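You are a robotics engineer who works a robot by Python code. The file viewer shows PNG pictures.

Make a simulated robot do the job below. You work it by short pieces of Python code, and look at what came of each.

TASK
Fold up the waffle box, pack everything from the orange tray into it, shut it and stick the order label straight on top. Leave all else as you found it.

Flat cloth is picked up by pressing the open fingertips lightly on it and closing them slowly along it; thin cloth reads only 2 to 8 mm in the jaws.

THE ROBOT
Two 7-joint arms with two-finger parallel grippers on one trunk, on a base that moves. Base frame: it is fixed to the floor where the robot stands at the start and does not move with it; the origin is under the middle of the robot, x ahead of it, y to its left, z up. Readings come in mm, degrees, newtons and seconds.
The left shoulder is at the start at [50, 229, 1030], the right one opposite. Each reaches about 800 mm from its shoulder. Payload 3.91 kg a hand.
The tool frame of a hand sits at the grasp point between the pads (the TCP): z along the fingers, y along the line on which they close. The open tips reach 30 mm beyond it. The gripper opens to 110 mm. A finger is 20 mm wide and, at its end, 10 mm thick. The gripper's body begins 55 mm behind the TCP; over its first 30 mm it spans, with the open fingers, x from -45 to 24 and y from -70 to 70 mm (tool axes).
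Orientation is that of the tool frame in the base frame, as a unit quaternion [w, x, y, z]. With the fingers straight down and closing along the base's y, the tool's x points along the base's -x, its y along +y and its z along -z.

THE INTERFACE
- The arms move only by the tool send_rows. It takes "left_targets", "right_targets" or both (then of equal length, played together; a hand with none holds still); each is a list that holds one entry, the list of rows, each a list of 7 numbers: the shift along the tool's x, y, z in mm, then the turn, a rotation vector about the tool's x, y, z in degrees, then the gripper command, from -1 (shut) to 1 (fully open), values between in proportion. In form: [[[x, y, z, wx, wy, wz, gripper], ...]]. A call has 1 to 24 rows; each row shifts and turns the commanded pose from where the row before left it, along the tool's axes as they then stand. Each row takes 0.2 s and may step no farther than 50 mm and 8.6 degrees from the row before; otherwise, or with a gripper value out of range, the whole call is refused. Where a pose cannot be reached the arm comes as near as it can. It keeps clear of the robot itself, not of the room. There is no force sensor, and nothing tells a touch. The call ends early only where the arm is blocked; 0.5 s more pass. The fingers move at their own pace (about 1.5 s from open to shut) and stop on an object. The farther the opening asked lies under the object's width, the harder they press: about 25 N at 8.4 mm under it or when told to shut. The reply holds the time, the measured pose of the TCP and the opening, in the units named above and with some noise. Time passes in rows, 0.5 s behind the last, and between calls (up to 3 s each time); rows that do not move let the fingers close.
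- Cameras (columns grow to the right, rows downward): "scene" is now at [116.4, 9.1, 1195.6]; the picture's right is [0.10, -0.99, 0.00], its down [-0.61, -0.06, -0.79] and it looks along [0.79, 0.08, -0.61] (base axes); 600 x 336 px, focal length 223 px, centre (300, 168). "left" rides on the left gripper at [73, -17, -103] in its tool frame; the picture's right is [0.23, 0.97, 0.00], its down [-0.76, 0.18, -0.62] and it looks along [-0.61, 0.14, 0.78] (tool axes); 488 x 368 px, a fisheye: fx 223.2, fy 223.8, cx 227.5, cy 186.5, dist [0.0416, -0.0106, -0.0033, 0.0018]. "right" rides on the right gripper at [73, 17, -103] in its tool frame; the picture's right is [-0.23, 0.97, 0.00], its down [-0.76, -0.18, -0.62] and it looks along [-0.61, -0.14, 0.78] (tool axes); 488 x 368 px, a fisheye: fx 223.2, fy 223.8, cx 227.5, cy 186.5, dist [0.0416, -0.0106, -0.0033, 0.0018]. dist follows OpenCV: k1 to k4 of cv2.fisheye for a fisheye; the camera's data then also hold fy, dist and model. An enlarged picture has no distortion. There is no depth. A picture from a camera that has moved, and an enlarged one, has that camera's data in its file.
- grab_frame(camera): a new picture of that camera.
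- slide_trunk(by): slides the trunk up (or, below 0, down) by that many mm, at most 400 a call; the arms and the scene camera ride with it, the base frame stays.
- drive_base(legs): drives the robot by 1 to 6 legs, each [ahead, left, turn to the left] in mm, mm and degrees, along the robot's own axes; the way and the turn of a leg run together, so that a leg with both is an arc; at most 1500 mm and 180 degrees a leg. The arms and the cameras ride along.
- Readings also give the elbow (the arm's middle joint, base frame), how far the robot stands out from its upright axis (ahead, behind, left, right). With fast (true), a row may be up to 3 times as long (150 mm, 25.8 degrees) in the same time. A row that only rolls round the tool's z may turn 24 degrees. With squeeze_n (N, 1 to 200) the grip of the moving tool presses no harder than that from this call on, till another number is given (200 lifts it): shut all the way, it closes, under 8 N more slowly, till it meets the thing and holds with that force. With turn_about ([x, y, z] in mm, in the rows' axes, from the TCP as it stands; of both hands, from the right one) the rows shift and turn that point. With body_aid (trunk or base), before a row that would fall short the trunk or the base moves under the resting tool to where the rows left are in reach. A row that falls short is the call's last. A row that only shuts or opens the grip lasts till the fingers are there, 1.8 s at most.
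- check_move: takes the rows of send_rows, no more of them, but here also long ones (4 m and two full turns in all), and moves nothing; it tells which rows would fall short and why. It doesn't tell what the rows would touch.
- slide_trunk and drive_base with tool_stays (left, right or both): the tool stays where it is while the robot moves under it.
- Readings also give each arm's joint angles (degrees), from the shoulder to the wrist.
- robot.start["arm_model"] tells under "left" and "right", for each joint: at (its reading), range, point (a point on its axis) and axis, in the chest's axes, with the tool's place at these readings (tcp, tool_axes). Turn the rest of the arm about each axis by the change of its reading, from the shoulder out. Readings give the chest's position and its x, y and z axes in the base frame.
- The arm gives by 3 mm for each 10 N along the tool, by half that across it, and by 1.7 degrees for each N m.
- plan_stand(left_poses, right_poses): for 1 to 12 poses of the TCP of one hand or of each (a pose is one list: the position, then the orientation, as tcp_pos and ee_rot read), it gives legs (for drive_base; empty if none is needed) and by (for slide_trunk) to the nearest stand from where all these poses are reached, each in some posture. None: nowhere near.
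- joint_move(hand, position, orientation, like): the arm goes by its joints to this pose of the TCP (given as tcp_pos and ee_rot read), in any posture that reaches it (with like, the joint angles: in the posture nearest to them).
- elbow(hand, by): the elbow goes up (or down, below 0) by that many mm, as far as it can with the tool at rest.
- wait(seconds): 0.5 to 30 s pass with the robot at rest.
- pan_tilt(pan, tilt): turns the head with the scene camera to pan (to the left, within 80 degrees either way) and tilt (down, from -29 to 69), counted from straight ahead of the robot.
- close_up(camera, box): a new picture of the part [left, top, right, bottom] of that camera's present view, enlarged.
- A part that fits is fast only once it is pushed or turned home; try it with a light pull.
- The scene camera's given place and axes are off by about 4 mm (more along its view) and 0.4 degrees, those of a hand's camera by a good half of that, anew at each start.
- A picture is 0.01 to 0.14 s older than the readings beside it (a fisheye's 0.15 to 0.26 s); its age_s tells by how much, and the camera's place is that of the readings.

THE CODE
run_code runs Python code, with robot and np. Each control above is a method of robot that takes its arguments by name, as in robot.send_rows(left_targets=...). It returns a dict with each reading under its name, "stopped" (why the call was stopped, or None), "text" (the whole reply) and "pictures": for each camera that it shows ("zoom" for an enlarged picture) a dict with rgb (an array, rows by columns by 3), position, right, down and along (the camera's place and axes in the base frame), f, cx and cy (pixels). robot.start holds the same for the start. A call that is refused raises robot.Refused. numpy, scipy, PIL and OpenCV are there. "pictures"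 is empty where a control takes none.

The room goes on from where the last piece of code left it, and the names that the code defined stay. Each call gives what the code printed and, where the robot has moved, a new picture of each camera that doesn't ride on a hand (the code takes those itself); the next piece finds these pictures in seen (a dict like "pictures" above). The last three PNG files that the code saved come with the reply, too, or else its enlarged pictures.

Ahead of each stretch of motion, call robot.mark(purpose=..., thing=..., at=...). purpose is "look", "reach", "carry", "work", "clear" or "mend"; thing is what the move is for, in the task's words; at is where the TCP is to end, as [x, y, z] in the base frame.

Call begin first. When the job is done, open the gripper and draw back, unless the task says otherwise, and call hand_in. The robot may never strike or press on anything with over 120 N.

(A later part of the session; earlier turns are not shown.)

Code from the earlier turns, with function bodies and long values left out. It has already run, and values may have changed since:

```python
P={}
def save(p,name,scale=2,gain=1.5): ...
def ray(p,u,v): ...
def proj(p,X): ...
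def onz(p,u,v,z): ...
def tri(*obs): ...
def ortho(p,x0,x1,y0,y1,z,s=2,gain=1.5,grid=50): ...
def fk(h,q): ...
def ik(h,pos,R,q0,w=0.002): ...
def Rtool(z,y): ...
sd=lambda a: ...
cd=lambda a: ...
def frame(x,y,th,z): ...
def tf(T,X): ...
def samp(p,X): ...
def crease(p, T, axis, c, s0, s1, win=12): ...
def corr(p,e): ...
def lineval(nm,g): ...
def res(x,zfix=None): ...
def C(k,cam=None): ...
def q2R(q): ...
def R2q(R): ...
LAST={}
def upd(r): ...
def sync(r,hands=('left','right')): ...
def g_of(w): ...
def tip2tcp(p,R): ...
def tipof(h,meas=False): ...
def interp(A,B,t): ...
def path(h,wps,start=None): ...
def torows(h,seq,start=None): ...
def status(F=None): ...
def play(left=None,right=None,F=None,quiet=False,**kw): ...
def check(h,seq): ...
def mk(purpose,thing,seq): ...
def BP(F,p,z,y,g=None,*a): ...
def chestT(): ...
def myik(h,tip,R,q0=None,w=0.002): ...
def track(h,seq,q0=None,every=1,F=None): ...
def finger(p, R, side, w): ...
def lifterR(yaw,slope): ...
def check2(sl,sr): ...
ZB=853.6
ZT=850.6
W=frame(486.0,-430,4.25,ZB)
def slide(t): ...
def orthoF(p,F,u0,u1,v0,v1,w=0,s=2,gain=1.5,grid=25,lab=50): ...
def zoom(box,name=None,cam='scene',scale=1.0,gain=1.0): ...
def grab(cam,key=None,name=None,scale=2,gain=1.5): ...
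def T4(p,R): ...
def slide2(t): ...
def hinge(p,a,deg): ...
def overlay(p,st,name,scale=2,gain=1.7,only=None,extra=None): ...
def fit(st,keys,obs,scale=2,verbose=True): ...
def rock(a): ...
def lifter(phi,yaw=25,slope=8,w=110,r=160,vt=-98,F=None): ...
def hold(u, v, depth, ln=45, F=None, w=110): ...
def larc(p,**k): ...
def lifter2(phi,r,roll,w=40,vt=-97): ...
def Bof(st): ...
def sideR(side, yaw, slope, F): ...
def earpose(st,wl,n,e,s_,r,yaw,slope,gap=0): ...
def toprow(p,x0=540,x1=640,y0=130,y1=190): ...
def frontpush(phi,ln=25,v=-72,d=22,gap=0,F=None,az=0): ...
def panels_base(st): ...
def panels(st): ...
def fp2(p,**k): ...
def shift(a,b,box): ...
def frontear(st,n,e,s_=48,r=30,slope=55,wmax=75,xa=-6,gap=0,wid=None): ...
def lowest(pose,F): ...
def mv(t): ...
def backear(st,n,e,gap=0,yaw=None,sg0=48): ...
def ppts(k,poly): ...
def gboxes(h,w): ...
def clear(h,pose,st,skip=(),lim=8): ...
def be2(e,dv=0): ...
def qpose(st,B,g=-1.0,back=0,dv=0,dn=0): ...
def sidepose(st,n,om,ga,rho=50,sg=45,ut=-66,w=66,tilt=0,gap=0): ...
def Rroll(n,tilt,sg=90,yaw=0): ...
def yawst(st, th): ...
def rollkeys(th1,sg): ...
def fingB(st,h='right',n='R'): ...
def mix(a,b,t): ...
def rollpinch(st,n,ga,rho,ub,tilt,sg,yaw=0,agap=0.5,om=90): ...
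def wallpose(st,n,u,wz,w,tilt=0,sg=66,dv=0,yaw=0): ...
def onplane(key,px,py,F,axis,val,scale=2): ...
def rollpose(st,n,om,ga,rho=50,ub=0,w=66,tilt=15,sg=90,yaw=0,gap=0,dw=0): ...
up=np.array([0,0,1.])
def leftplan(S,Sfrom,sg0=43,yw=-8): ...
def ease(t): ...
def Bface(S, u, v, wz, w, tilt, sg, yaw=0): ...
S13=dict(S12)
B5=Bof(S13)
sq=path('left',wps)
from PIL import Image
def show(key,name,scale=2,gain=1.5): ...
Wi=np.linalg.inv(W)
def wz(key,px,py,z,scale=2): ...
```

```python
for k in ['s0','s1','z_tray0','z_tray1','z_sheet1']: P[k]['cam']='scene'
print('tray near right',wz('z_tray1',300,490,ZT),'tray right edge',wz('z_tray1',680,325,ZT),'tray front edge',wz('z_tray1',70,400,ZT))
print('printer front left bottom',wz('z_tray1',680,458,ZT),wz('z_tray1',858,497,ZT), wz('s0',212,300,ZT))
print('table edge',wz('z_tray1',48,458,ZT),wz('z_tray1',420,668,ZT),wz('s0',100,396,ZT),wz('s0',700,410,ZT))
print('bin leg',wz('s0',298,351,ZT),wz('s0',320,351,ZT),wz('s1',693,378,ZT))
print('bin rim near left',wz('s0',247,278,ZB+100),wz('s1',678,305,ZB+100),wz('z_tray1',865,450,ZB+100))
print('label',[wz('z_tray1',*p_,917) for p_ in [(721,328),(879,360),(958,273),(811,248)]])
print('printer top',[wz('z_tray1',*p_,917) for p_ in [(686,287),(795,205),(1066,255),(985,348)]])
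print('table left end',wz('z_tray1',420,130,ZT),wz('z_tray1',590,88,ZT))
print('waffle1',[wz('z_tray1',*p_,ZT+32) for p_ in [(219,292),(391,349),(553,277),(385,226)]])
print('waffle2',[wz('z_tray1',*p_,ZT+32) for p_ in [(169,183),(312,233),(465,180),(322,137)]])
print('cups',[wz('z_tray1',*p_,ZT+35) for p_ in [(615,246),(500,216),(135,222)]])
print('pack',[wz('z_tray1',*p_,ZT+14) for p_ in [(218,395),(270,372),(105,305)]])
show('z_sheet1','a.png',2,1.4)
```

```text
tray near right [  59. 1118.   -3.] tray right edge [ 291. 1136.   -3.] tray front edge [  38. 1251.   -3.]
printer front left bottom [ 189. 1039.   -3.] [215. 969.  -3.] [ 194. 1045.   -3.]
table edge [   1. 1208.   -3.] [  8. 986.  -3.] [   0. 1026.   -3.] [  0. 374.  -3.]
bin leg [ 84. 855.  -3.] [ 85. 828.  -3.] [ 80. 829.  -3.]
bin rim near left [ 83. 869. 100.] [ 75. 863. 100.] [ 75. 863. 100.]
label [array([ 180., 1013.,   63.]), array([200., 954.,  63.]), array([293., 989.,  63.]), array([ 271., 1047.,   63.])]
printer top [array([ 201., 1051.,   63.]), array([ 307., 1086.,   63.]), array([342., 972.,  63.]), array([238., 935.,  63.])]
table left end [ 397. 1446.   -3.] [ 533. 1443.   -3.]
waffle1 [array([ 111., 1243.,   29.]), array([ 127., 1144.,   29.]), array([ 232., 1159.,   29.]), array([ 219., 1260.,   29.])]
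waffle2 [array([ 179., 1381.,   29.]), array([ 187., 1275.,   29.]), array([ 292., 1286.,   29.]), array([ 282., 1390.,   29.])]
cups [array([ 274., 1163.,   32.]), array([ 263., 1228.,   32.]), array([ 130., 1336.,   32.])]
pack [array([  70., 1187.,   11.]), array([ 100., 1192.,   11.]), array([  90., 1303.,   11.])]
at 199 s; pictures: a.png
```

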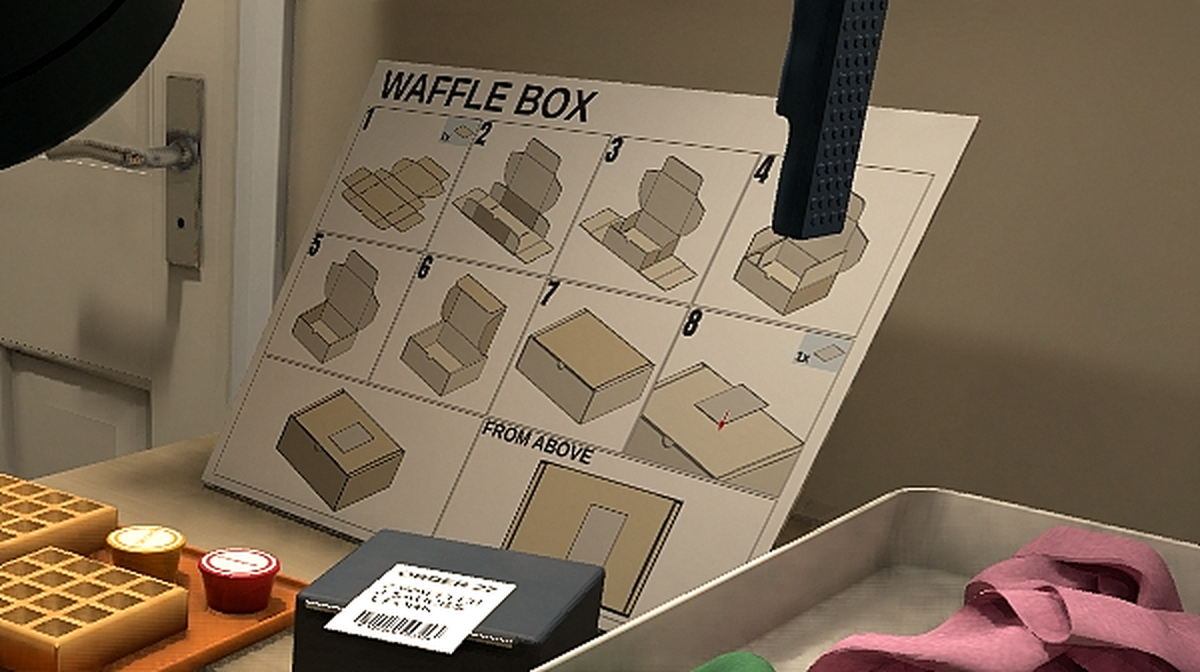

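```python
S13.update(iL=180)
ST2=dict(S13); ST2.update(u=100,v=60,th=0); B6=Bof(ST2)
pl0,Rl0=tipof('left'); pr0,Rr0=tipof('right')
N=11; sl=[];sr=[]
for i in range(1,N+1):
    t=ease(i/N); Sm=dict(S13)
    for k in ('u','v','th'): Sm[k]=S13[k]+(ST2[k]-S13[k])*t
    D=Bof(Sm)@np.linalg.inv(B5); dz=(1 if i<N else 0)
    sl.append((tf(D,pl0)+up*(dz*3),D[:3,:3]@Rl0,-1.)); sr.append((tf(D,pr0)+up*(dz*5),D[:3,:3]@Rr0,-1.))
check2(sl,sr)
pl,Rl=sl[-1][:2]; pr,Rr=sr[-1][:2]
sl2=[(pl-up*d,Rl,g_of(7.3)) for d in (0,3,7,11,15,18,20,20)]
sr2=[(pr-up*d,Rr,g_of(5)) for d in (0,0,1,2,3,4,5,5)]
mk('carry','waffle box',sl); play(left=sl,right=sr,F=B6)
mk('work','waffle box left inner wall',sl2); play(left=sl2,right=sr2,F=B6)
P['zl69']=zoom([190,80,350,220],'a.png','left',2,2.8)
P['zr69']=zoom([130,80,290,220],'b.png','right',2,2.8)
P['z69']=zoom([200,80,400,210],'c.png','scene',2,2.0)
```

```text
every row is in reach
left tip [  2.4 115.   20.6] meas-cmd [-0.6 -1.5  1.6] rot [0.1 0.2 0.2] w 8.6 q [ 127   24 -128  109  -96   55  -95] elb [ 327  -23 1192]
right tip [  15.4 -115.6    8.2] meas-cmd [0.3 0.3 1.7] rot [-0.1  0.9 -0.5] w 9.4 q [  97   38  -95  107 -112   78 -109] elb [ 391 -766 1063]
left tip [  2.7 116.    9.4] meas-cmd [-0.3 -0.5 10.4] rot [-0.2  0.2  0.3] w 9.7 q [ 123   26 -125  109  -99   58  -94] elb [ 336  -13 1177]
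right tip [  15.4 -115.5    8.1] meas-cmd [0.2 0.4 6.6] rot [-0.2  1.  -0.6] w 9.6 q [  97   38  -95  107 -112   78 -110] elb [ 389 -764 1061]
at 204 s; pictures: scene, a.png, b.png, c.png
```

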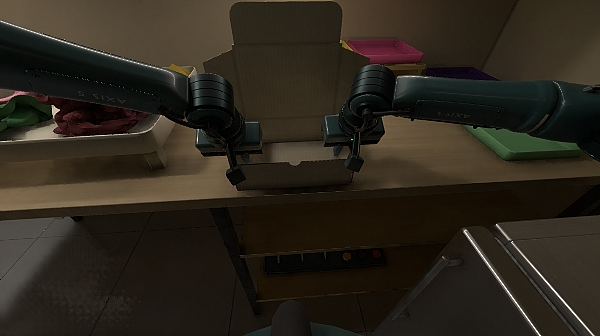

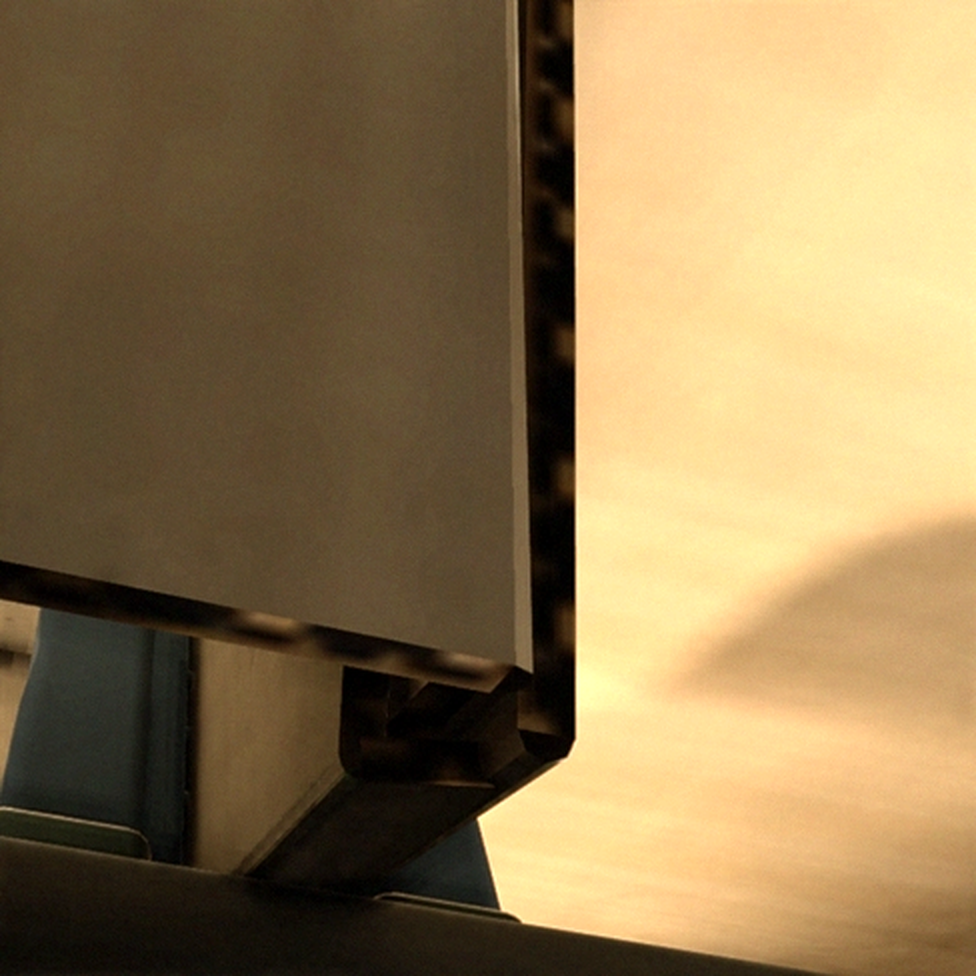

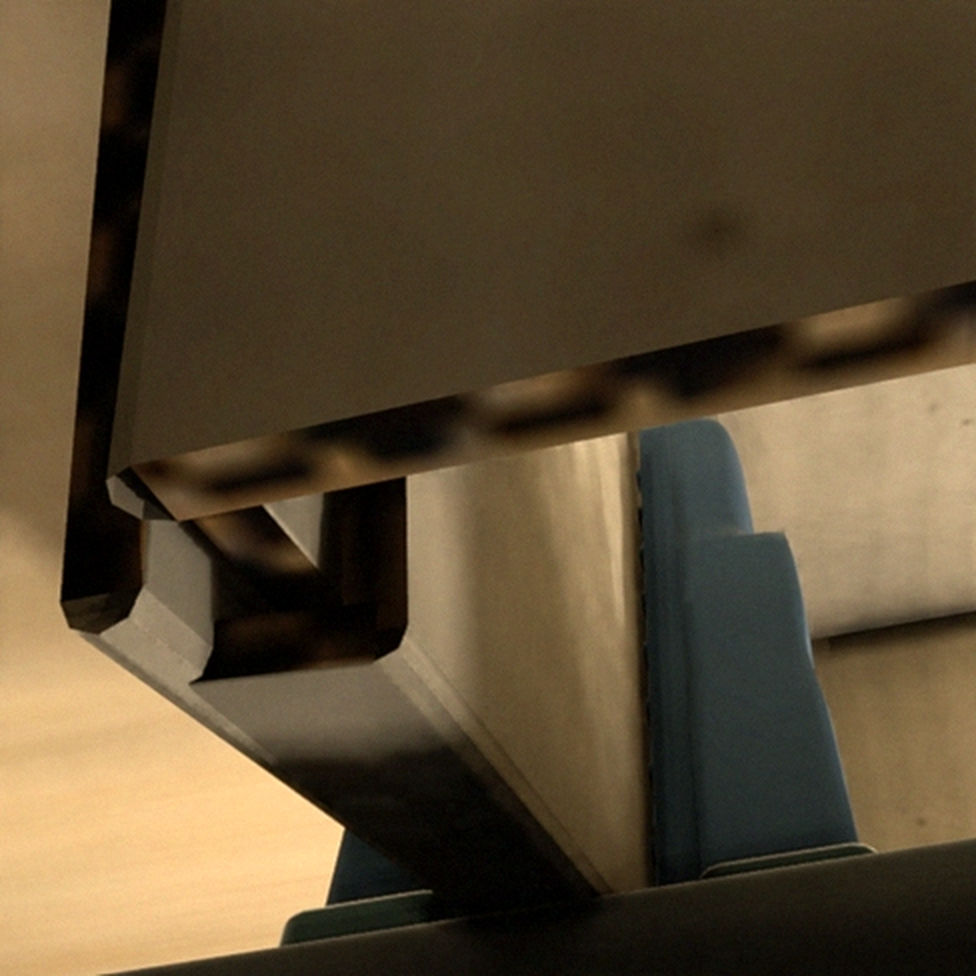

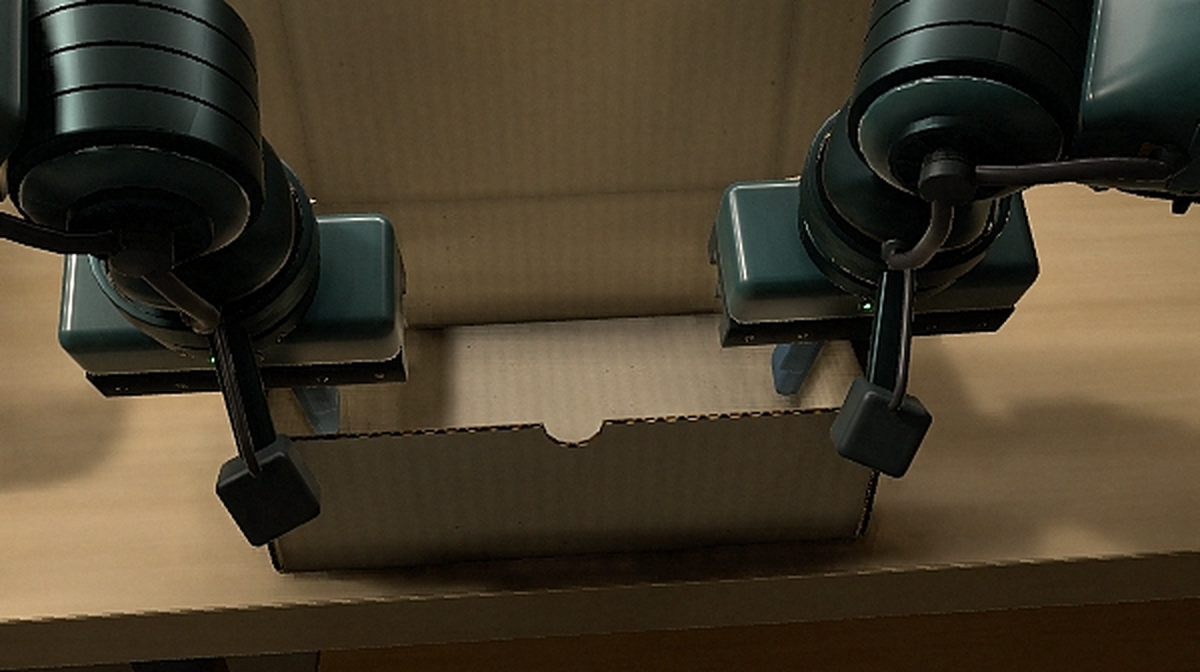

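```python
pl,Rl=tipof('left'); pr,Rr=tipof('right')
sl=[(pl+up*d,Rl,g_of(w)) for d,w in ((6,7.3),(11,22),(18,22),(22,22),(22,22))]
sr=[(pr+up*d,Rr,g_of(w)) for d,w in ((3,5),(7,22),(14,22),(19,22),(19,22))]
mk('clear','waffle box',sl); play(left=sl,right=sr,F=B6)
P['zl70']=zoom([190,60,350,220],'a.png','left',2,2.8)
P['zr70']=zoom([130,60,290,220],'b.png','right',2,2.8)
grab('right','r70','c.png',2,1.8)
```

```text
left tip [  3.  114.9  22. ] meas-cmd [-0.  -1.6  1. ] rot [-0.   0.1 -0.1] w 22.4 q [ 124   26 -124  109  -98   58  -96] elb [ 328  -12 1178]
right tip [  14.9 -114.3   20. ] meas-cmd [-0.2  1.6 -0.5] rot [-0.3  0.2  0. ] w 22.5 q [  98   38  -94  108 -111   78 -110] elb [ 390 -767 1064]
at 205 s; pictures: scene, a.png, b.png, c.png
```

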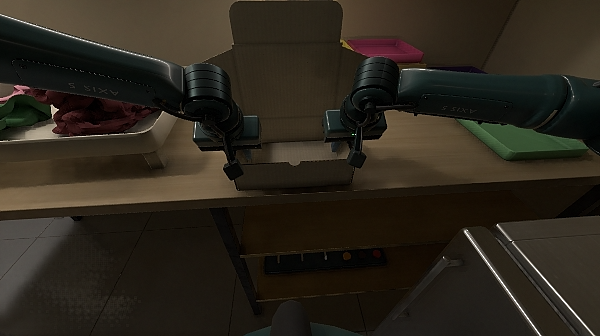

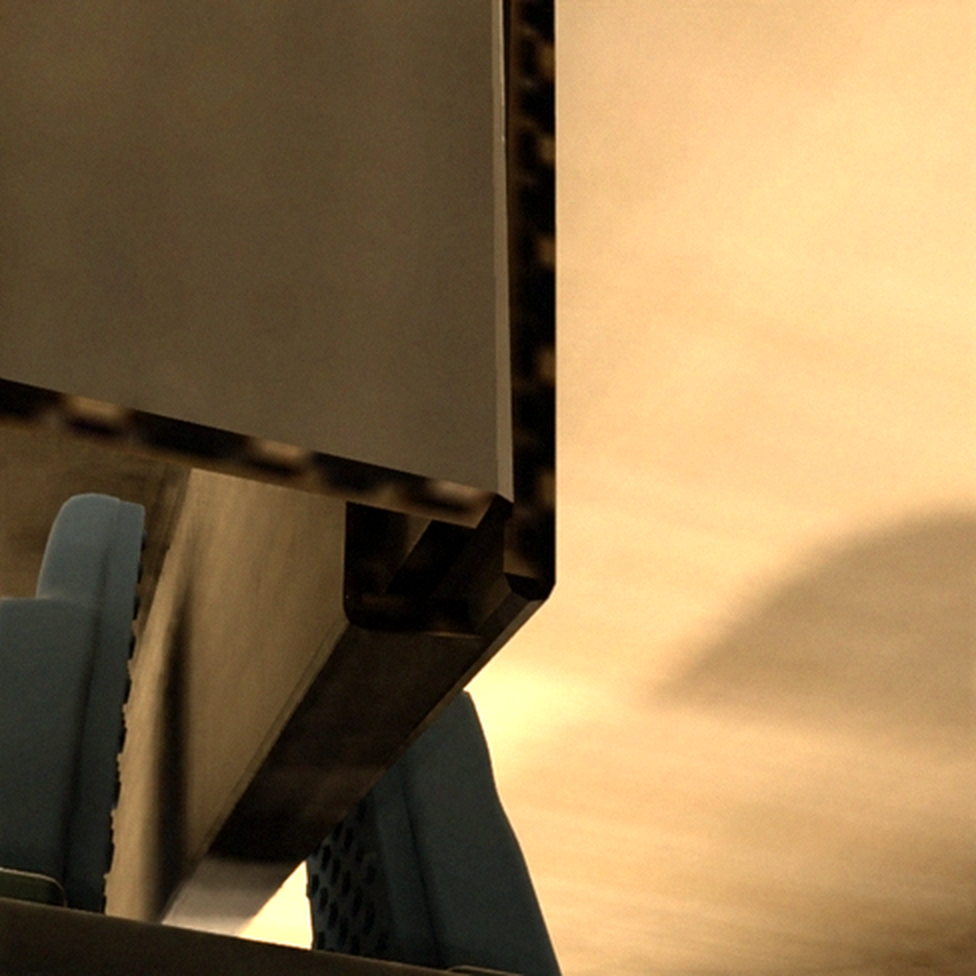

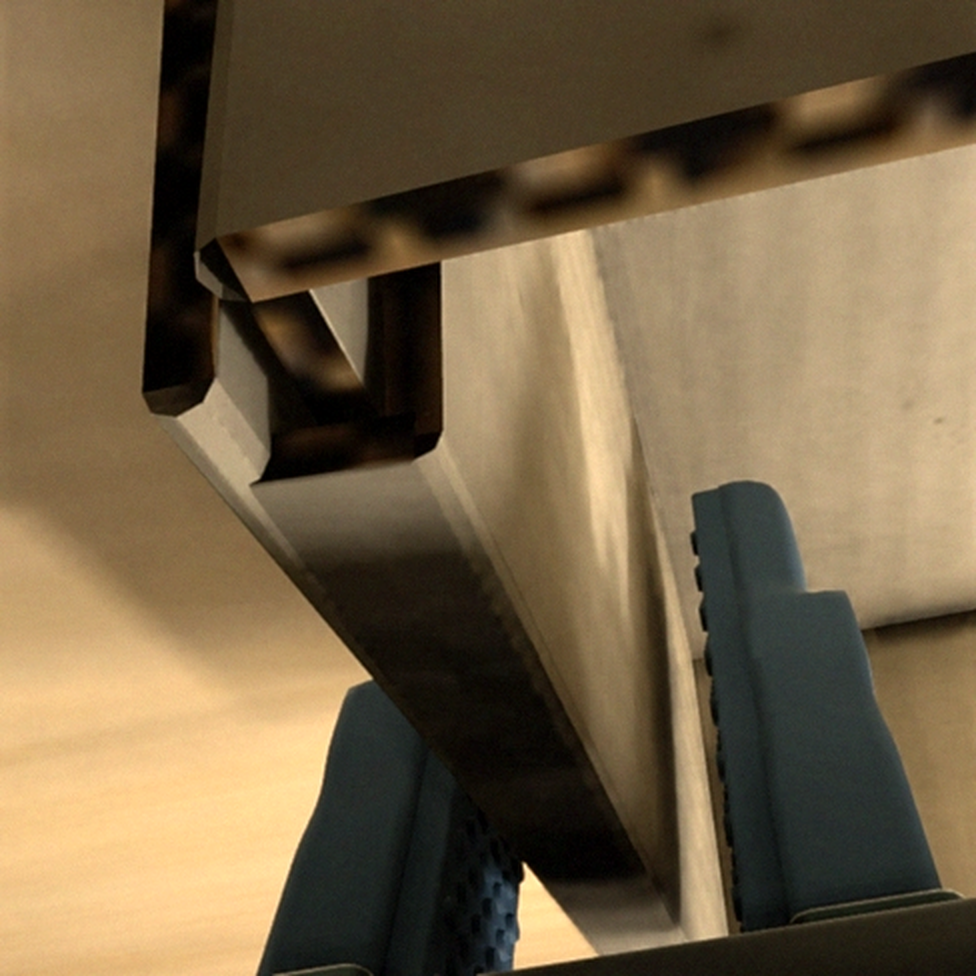

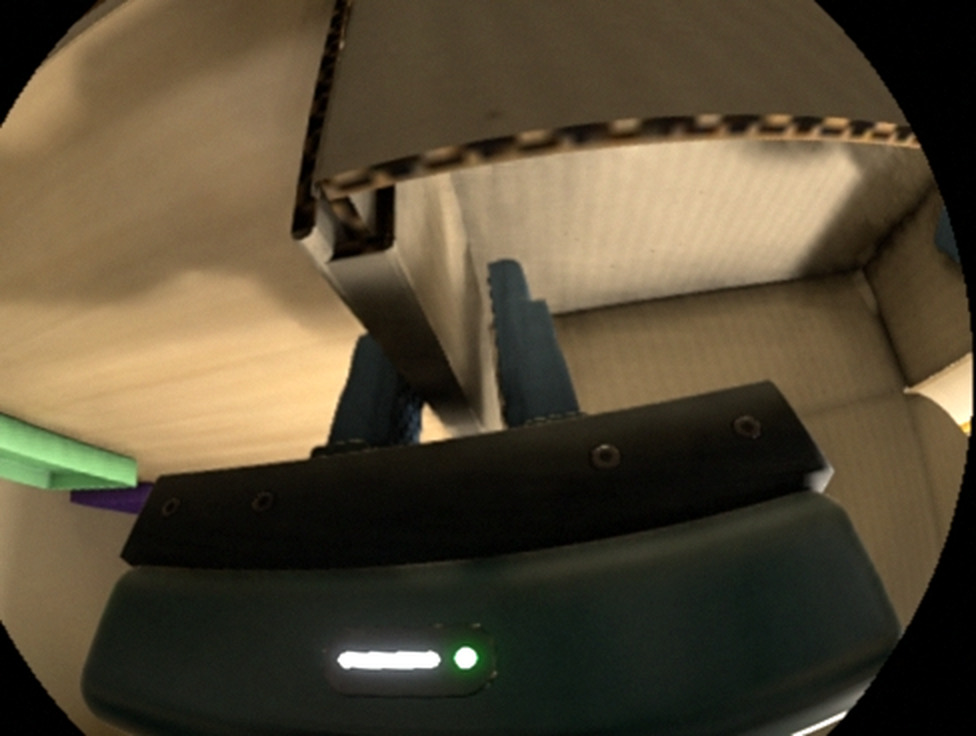

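```python
def both(f): return f('L'),f('R')
seqs={}
for n,h,off in (('L','left',1.6),('R','right',1.2)):
    seqs[h]=path(h,[wallpose(ST2,n,14,24,30,-4,57,2+off)+(12,5),wallpose(ST2,n,15,20,30,-7,55,4+off)+(12,5)]+[wallpose(ST2,n,15,wz,30,-7,55,4+off)+(12,5) for wz in (14,9,5.5,5)])
    print(clear(h,wallpose(ST2,n,15,15,30,-7,55,4),ST2,lim=6))
print(len(seqs['left']),len(seqs['right']))
mk('work','waffle box inner walls',seqs['left']); play(left=seqs['left'],right=seqs['right'],F=B6)
P['zl71']=zoom([190,80,350,240],'a.png','left',2,2.8)
P['zr71']=zoom([110,80,270,240],'b.png','right',2,2.8)
```

```text
['eFL/body:0.5', 'oL/body:-1.7', 'sL/body:-2.5', 'iL/tip-:5.6', 'iL/body:-2.5']
['eFR/body:0.3', 'oR/body:-1.7', 'sR/body:-2.5', 'iR/tip+:5.5', 'iR/body:-2.5']
6 7
left tip [ 14.7 118.5  13.1] meas-cmd [-0.3 -2.1  8.1] rot [-0.3  0.8  0.2] w 30.4 q [ 124   21 -127  108 -104   61  -92] elb [ 340  -37 1181]
right tip [  16.1 -117.4   14.3] meas-cmd [1.1 2.8 9.3] rot [ 0.   0.6 -0.1] w 30.3 q [  99   36  -97  110 -119   82 -105] elb [ 397 -754 1067]
at 207 s; pictures: scene, a.png, b.png
```

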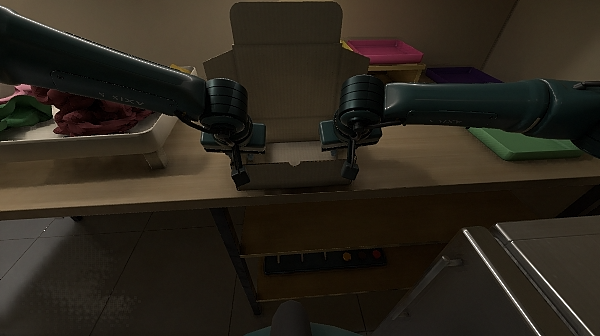

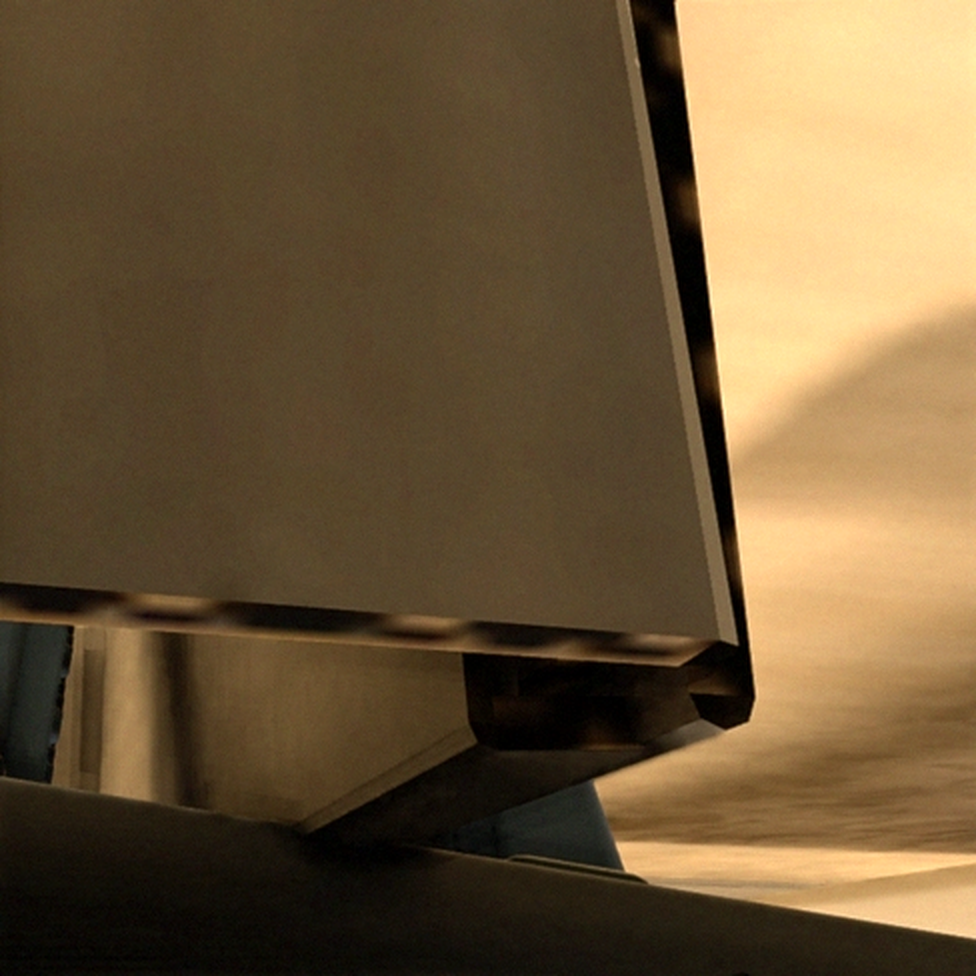

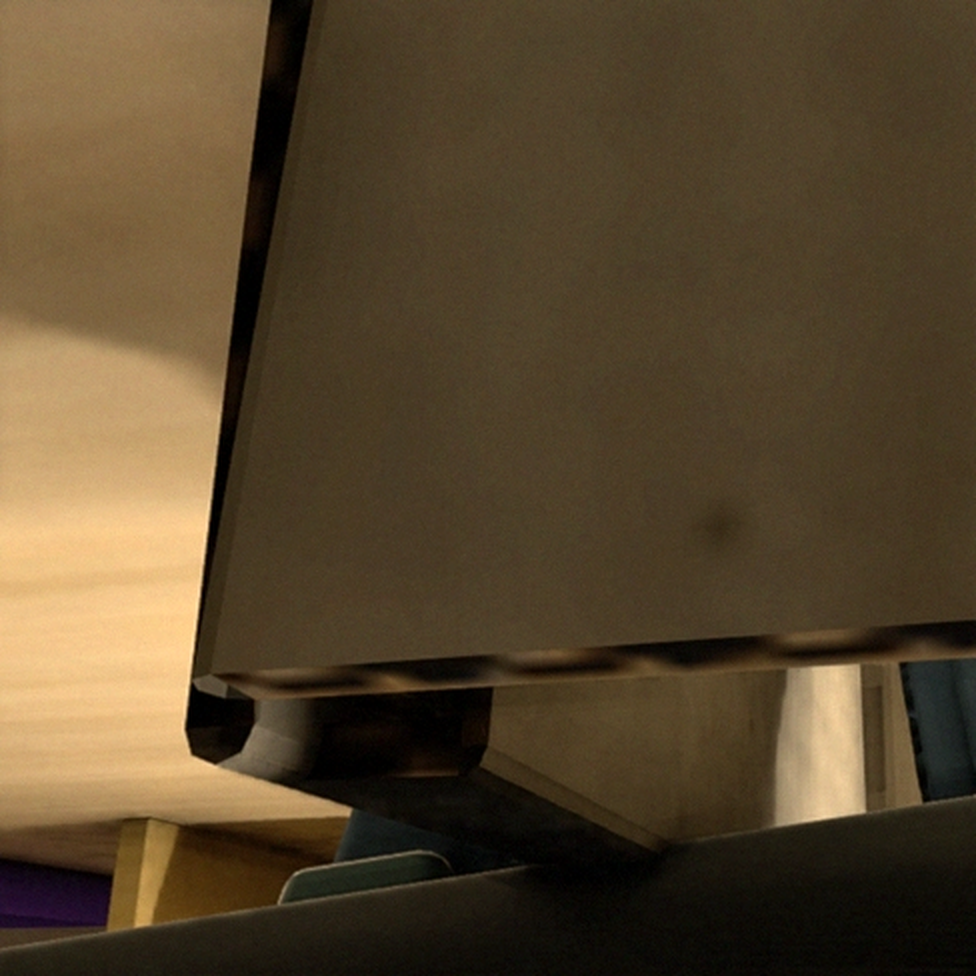

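```python
for nm,p_ in [('wall base',(0,480)),('wall base',(228,405)),('floor by door',(560,335)),('leg foot',(505,485))]: print(nm,wz('s1',*p_,0))
for z in (300,400,500,600): print('can top',z,wz('s1',55,390,z),wz('s1',110,385,z))
print('leg foot s0',wz('s0',207,640,0),wz('s0',703,662,0),wz('s0',330,440,0))
print(robot.start['text'])
```

```text
wall base [-1168.  2763.  -854.]
wall base [-523. 2741. -854.]
floor by door [ 917. 2270. -854.]
leg foot [ 126. 1560. -854.]
can top 300 [-907. 2687. -554.] [-770. 2602. -554.]
can top 400 [-847. 2450. -454.] [-725. 2375. -454.]
can top 500 [-787. 2214. -354.] [-680. 2148. -354.]
can top 600 [-727. 1978. -254.] [-636. 1921. -254.]
leg foot s0 [  42. 1400. -854.] [  34.  245. -854.] [ 634. 1417. -854.]
time_s: 0.0
left_tcp_pos: [510.6, 278.1, 1161.7]
left_ee_rot: [0.001, -0.001, 1.0, 0.0]
left_width: 110.1
left_joint angles: [133.2, 29.9, -108.8, 53.2, -62.1, 115.2, -156.6]
left_elbow: [255.6, 369.8, 1213.4]
right_tcp_pos: [395.7, -127.5, 1121.8]
right_ee_rot: [0.0, 0.0, 1.0, 0.001]
right_width: 109.9
right_joint angles: [120.8, 30.9, -78.4, 90.6, -60.6, 115.2, -110.8]
right_elbow: [285.3, -370.5, 1172.4]
trunk travel left (down, up): [-250.0, 253.0]
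robot x, y, heading: [-3.5, -2.4, 0.0]
stands out: [555.0, 295.0, 434.0, 438.0]
chest position: [0.5, 0.0, 1031.3]
chest axes: [[1.0, 0.0, 0.0], [0.0, 1.0, 0.0], [0.0, 0.0, 1.0]]
head pan, tilt: [5.9, 37.5]
at 207 s; pictures: none, as the robot has not moved
```

```python
def robF():
    x,y,h=LAST['robot x, y, heading']; return frame(x,y,h,ZB)
RF=robF()
def ready(h,g,ah=425,lat=None,wz=150,sg=65,yaw=0):
    lat=(230 if h=='left' else -135) if lat is None else lat
    F=robF(); return (tf(F,np.array([ah,lat,wz])),F[:3,:3]@Rroll('L',0,sg,yaw),g_of(g))
seqs={}
for n,h,g in (('L','left',110),('R','right',75)):
    seqs[h]=path(h,[wallpose(ST2,n,13,22,30,-4,57,3)+(17,6),wallpose(ST2,n,-8,92,30,0,60,1)+(25,6),ready(h,g)+(35,6)])
print(len(seqs['left']),len(seqs['right'])); check2(seqs['left'],seqs['right'])
mk('clear','waffle box',seqs['left']); play(left=seqs['left'],right=seqs['right'],F=B6)
P['z72']=zoom([200,0,400,210],'a.png','scene',2,2.0)
grab('right','r72','b.png',2,1.8); grab('left','l72','c.png',2,1.8)
```

```text
10 9
every row is in reach
left tip [-97.  242.4 150. ] meas-cmd [ 0.3 -0.8  0. ] rot [-0.1 -0.1  0.1] w 109.8 q [ 146   56 -118  123  -77   80 -119] elb [ 190  106 1178]
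right tip [ -99.3 -121.2  150.6] meas-cmd [1.4 0.6 0.6] rot [-0.1  0.3  0.1] w 75.2 q [ 114   42  -82  119  -86   97 -103] elb [ 360 -786 1135]
at 209 s; pictures: scene, a.png, b.png, c.png
```

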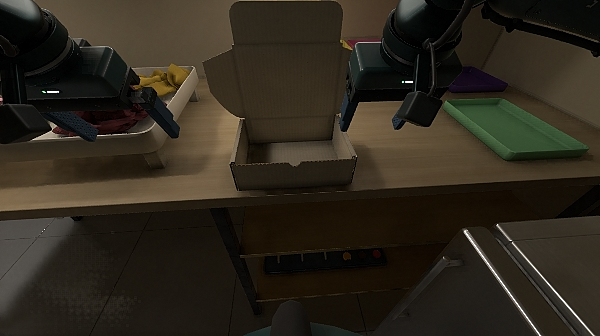

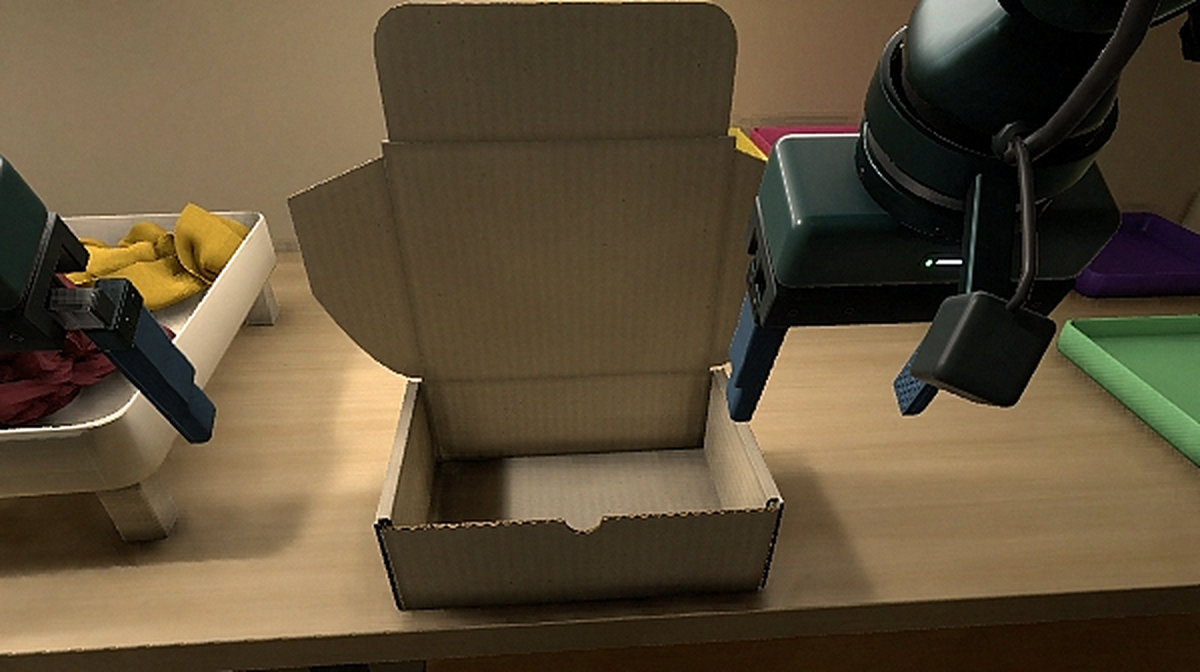

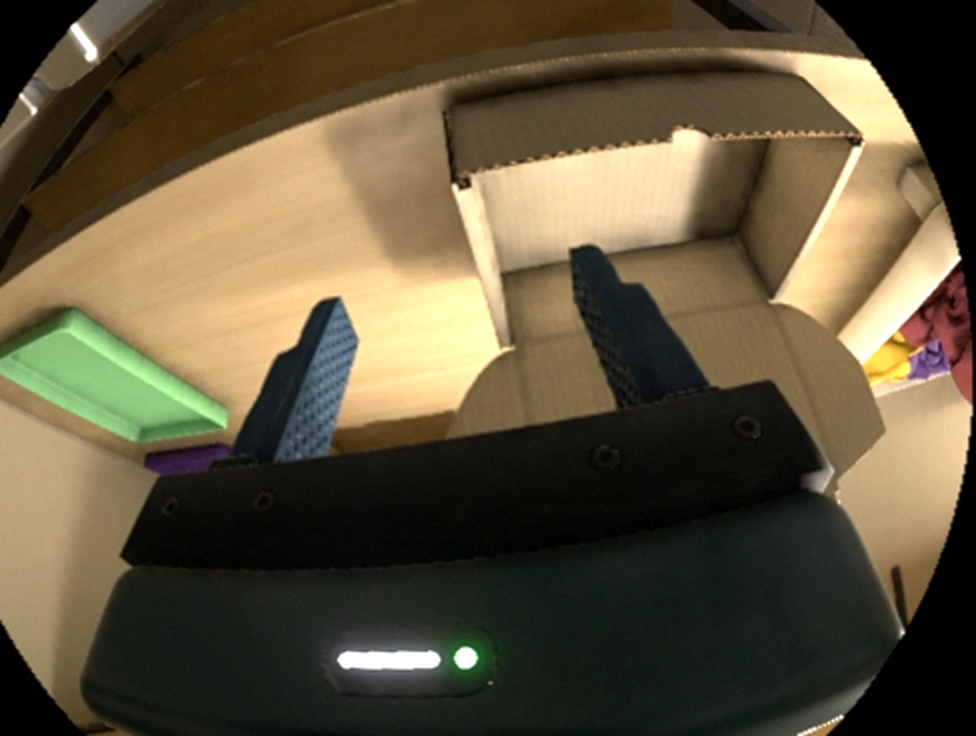

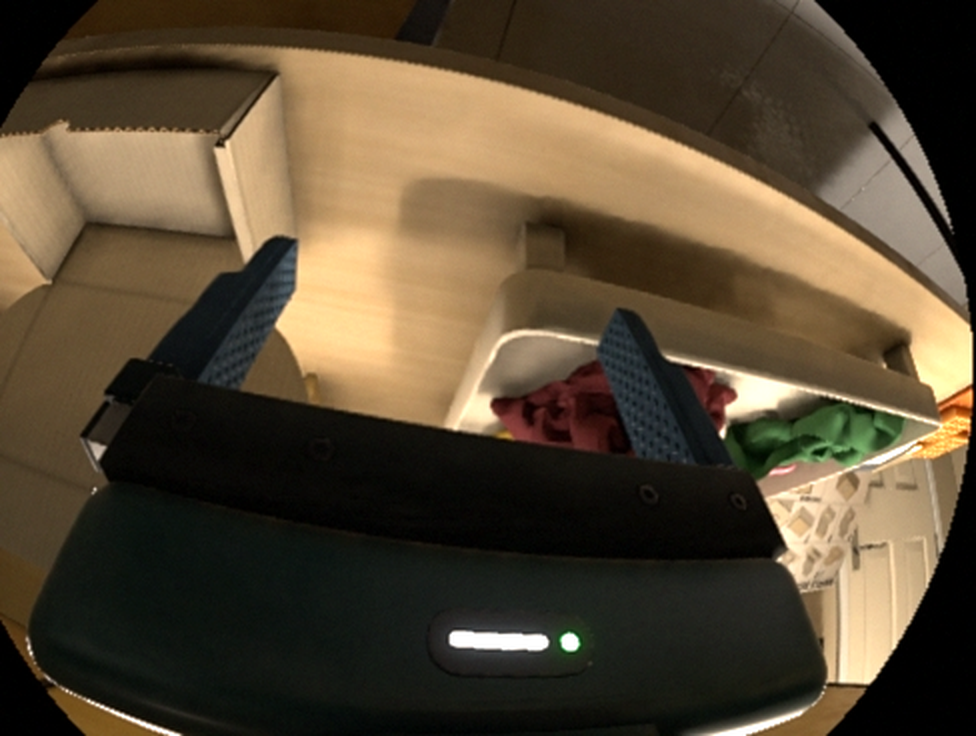

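```python
obs=[('z72','base',(-83,119.7,-3),(399,610)),('z72','base',(-83,-119.7,-3),(766,589)),('z72','F',(-154,10),(565,521)),('z72','F',(-154,-10),(604,519)),('z72','oL',(-82,191.8,-1.5),(376,523)),('z72','oR',(-82,-191.8,-1.5),(782,502)),
('z72','oL',(82,191.8,-1.5),(410,380)),('z72','lid',(313,107),(383,142)),('z72','lid',(313,-107),(734,137)),('z72','fL',(287,170.5),(289,199)),('z72','fL',(225,170.5),(313,291)),('z72','base',(80,110),(438,461)),('z72','base',(80,-110),(703,448)),
('r72','oL',(-82,191.8,-1.5),(863,141)),('r72','oR',(-82,-191.8,-1.5),(453,184)),('r72','base',(80,110),(738,235)),('r72','fL',(225,170.5),(866,372)),('r72','fL',(287,170.5),(885,429)),('r72','oR',(82,-191.8,-1.5),(501,349)),
('l72','oL',(-82,191.8,-1.5),(226,142)),('l72','base',(-83,119.7,-3),(279,73)),('l72','base',(80,-110),(86,222))]
ST3=fit(ST2,['u','v','th','F','B','lid','fL','w'],obs)
overlay('z72',ST3,'a.png',gain=2)
robot.mark(purpose='reach',thing='orange tray',at=[float(x) for x in tf(W,np.array([5,1430,180.]))])
r=robot.drive_base(legs=[[0,1121,0]]); upd(r); sync(r); print(r['stopped'], r['robot x, y, heading'], r['time_s'])
print(tf(Wi,np.array([*r['robot x, y, heading'][:2],ZB])))
grab('scene','s73','b.png',2,1.3)
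```

```text
{'u': 99.6, 'v': 59.6, 'th': 0.2, 'F': 84.0, 'B': 85.8, 'lid': 4.8, 'fL': 4.2, 'w': 1.0} res [2.1 1.8 1.  1.5 0.7 0.3 0.5 0.7 0.8 2.9 0.9 1.7 1.1 1.4 1.6 0.7 8.7 5.5 0.9 2.8 0.3 2.6]
None [-10.0, 734.2, 3.7] 219.1
[-408.36 1197.76    0.  ]
at 219 s; pictures: scene, a.png, b.png
```

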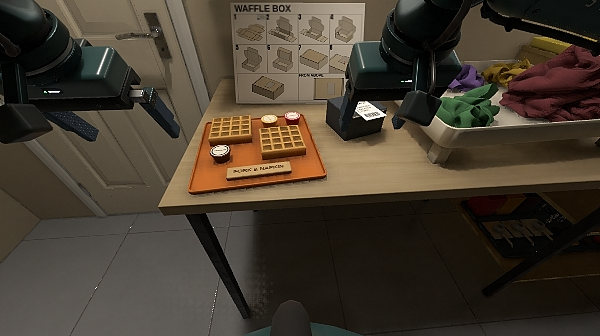

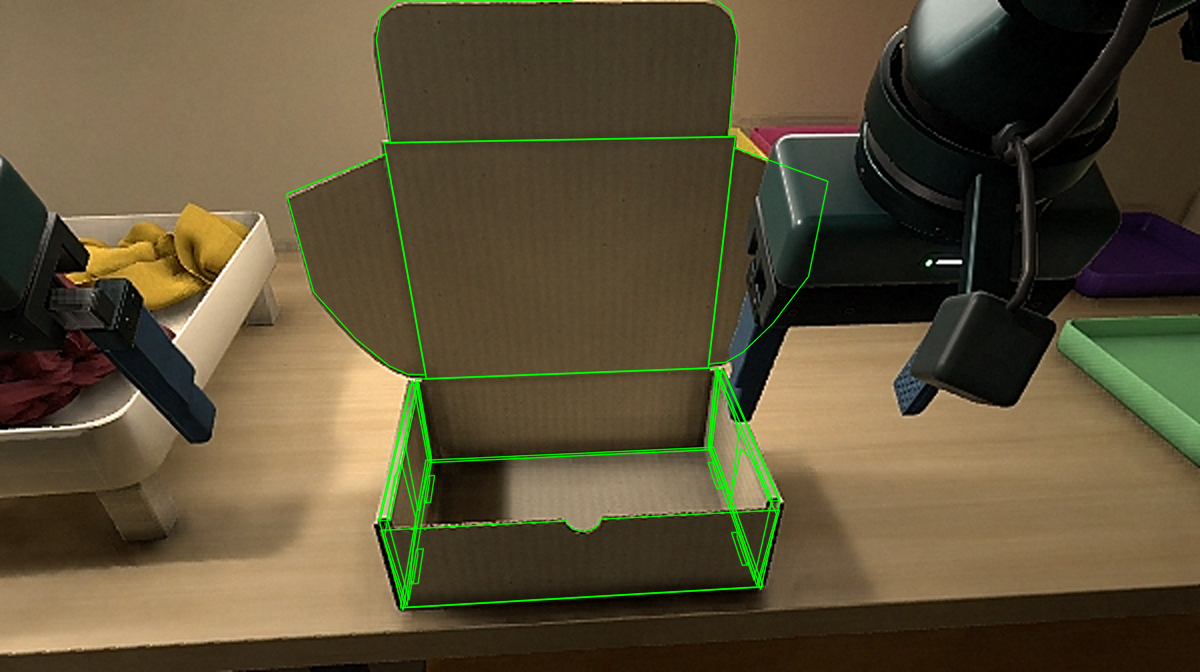

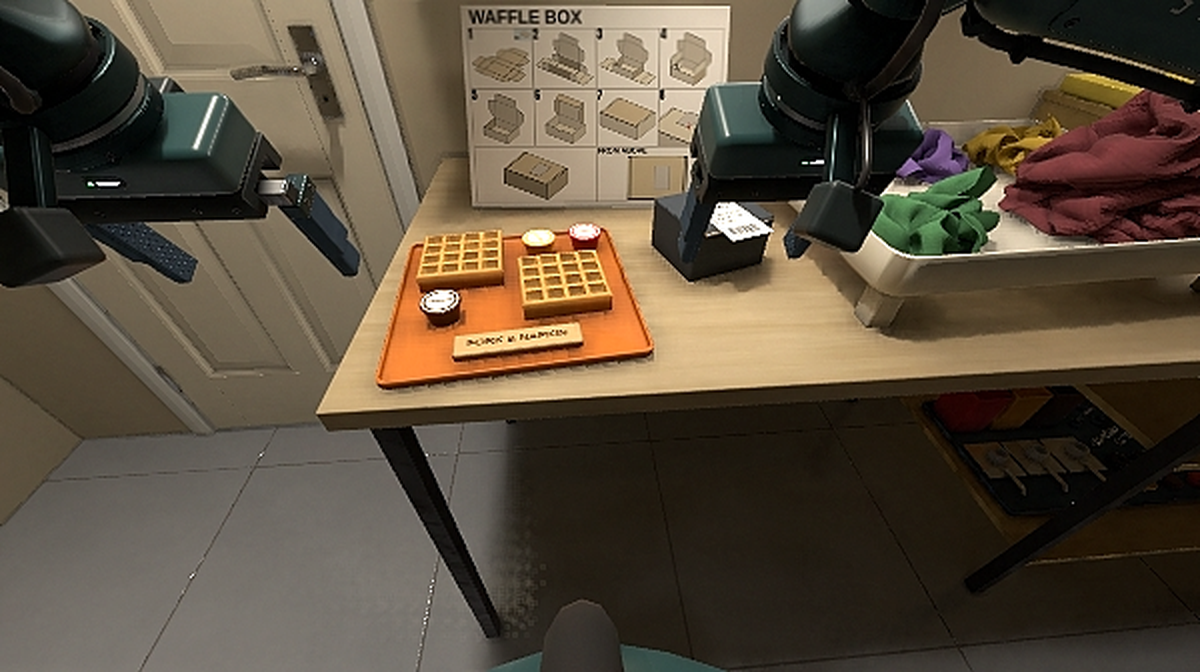

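```python
P['z73']=zoom([180,100,340,200],'a.png','scene',2,1.2)
grab('left','l73','b.png',2,1.2); grab('right','r73','c.png',2,1.2)
```

```text
at 219 s; pictures: a.png, b.png, c.png
```

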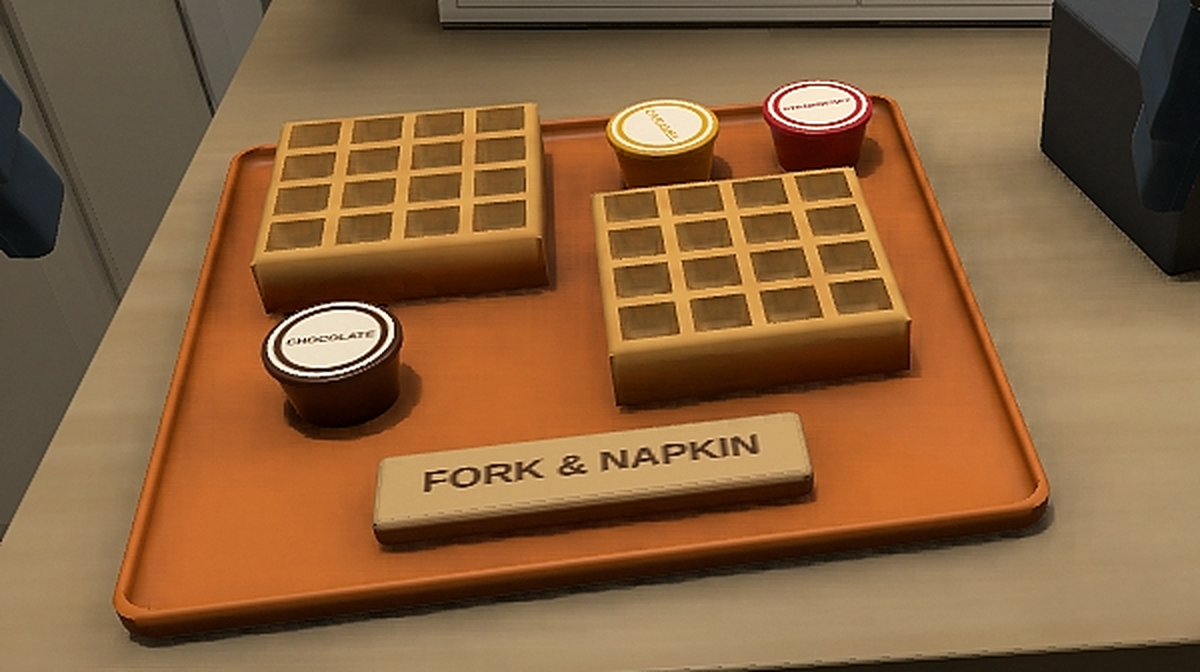

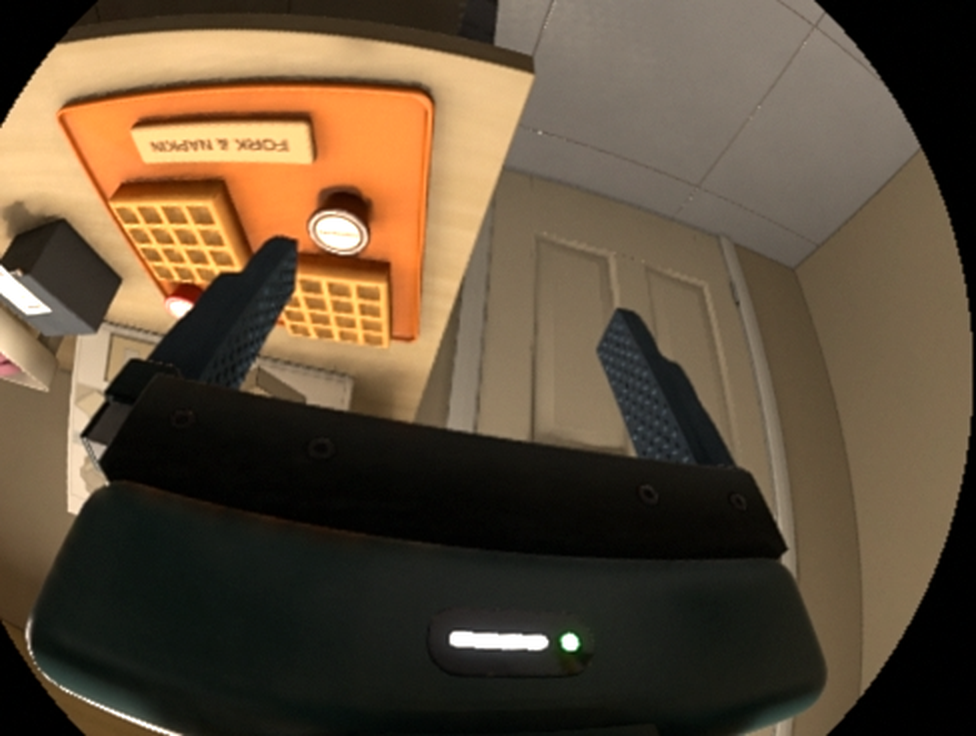

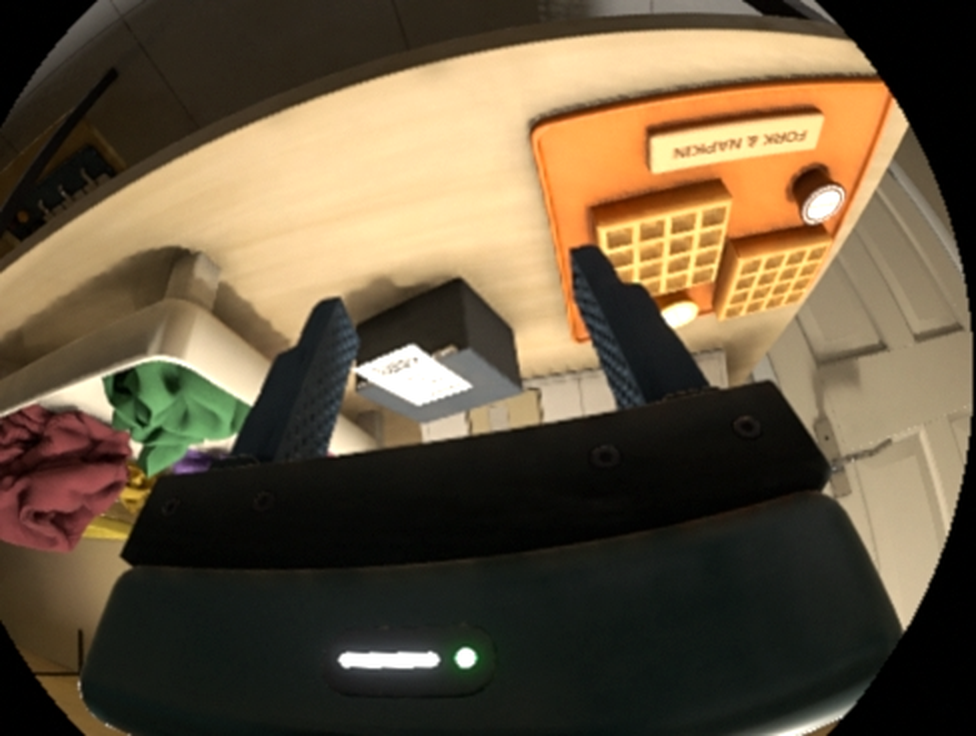

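```python
P['z73a']=zoom([245,105,325,165],'a.png','scene',2,1.1)
P['z73b']=zoom([195,110,275,170],'b.png','scene',2,1.1)
P['z73c']=zoom([215,0,375,110],'c.png','scene',2,1.2)
```

```text
at 219 s; pictures: a.png, b.png, c.png
```

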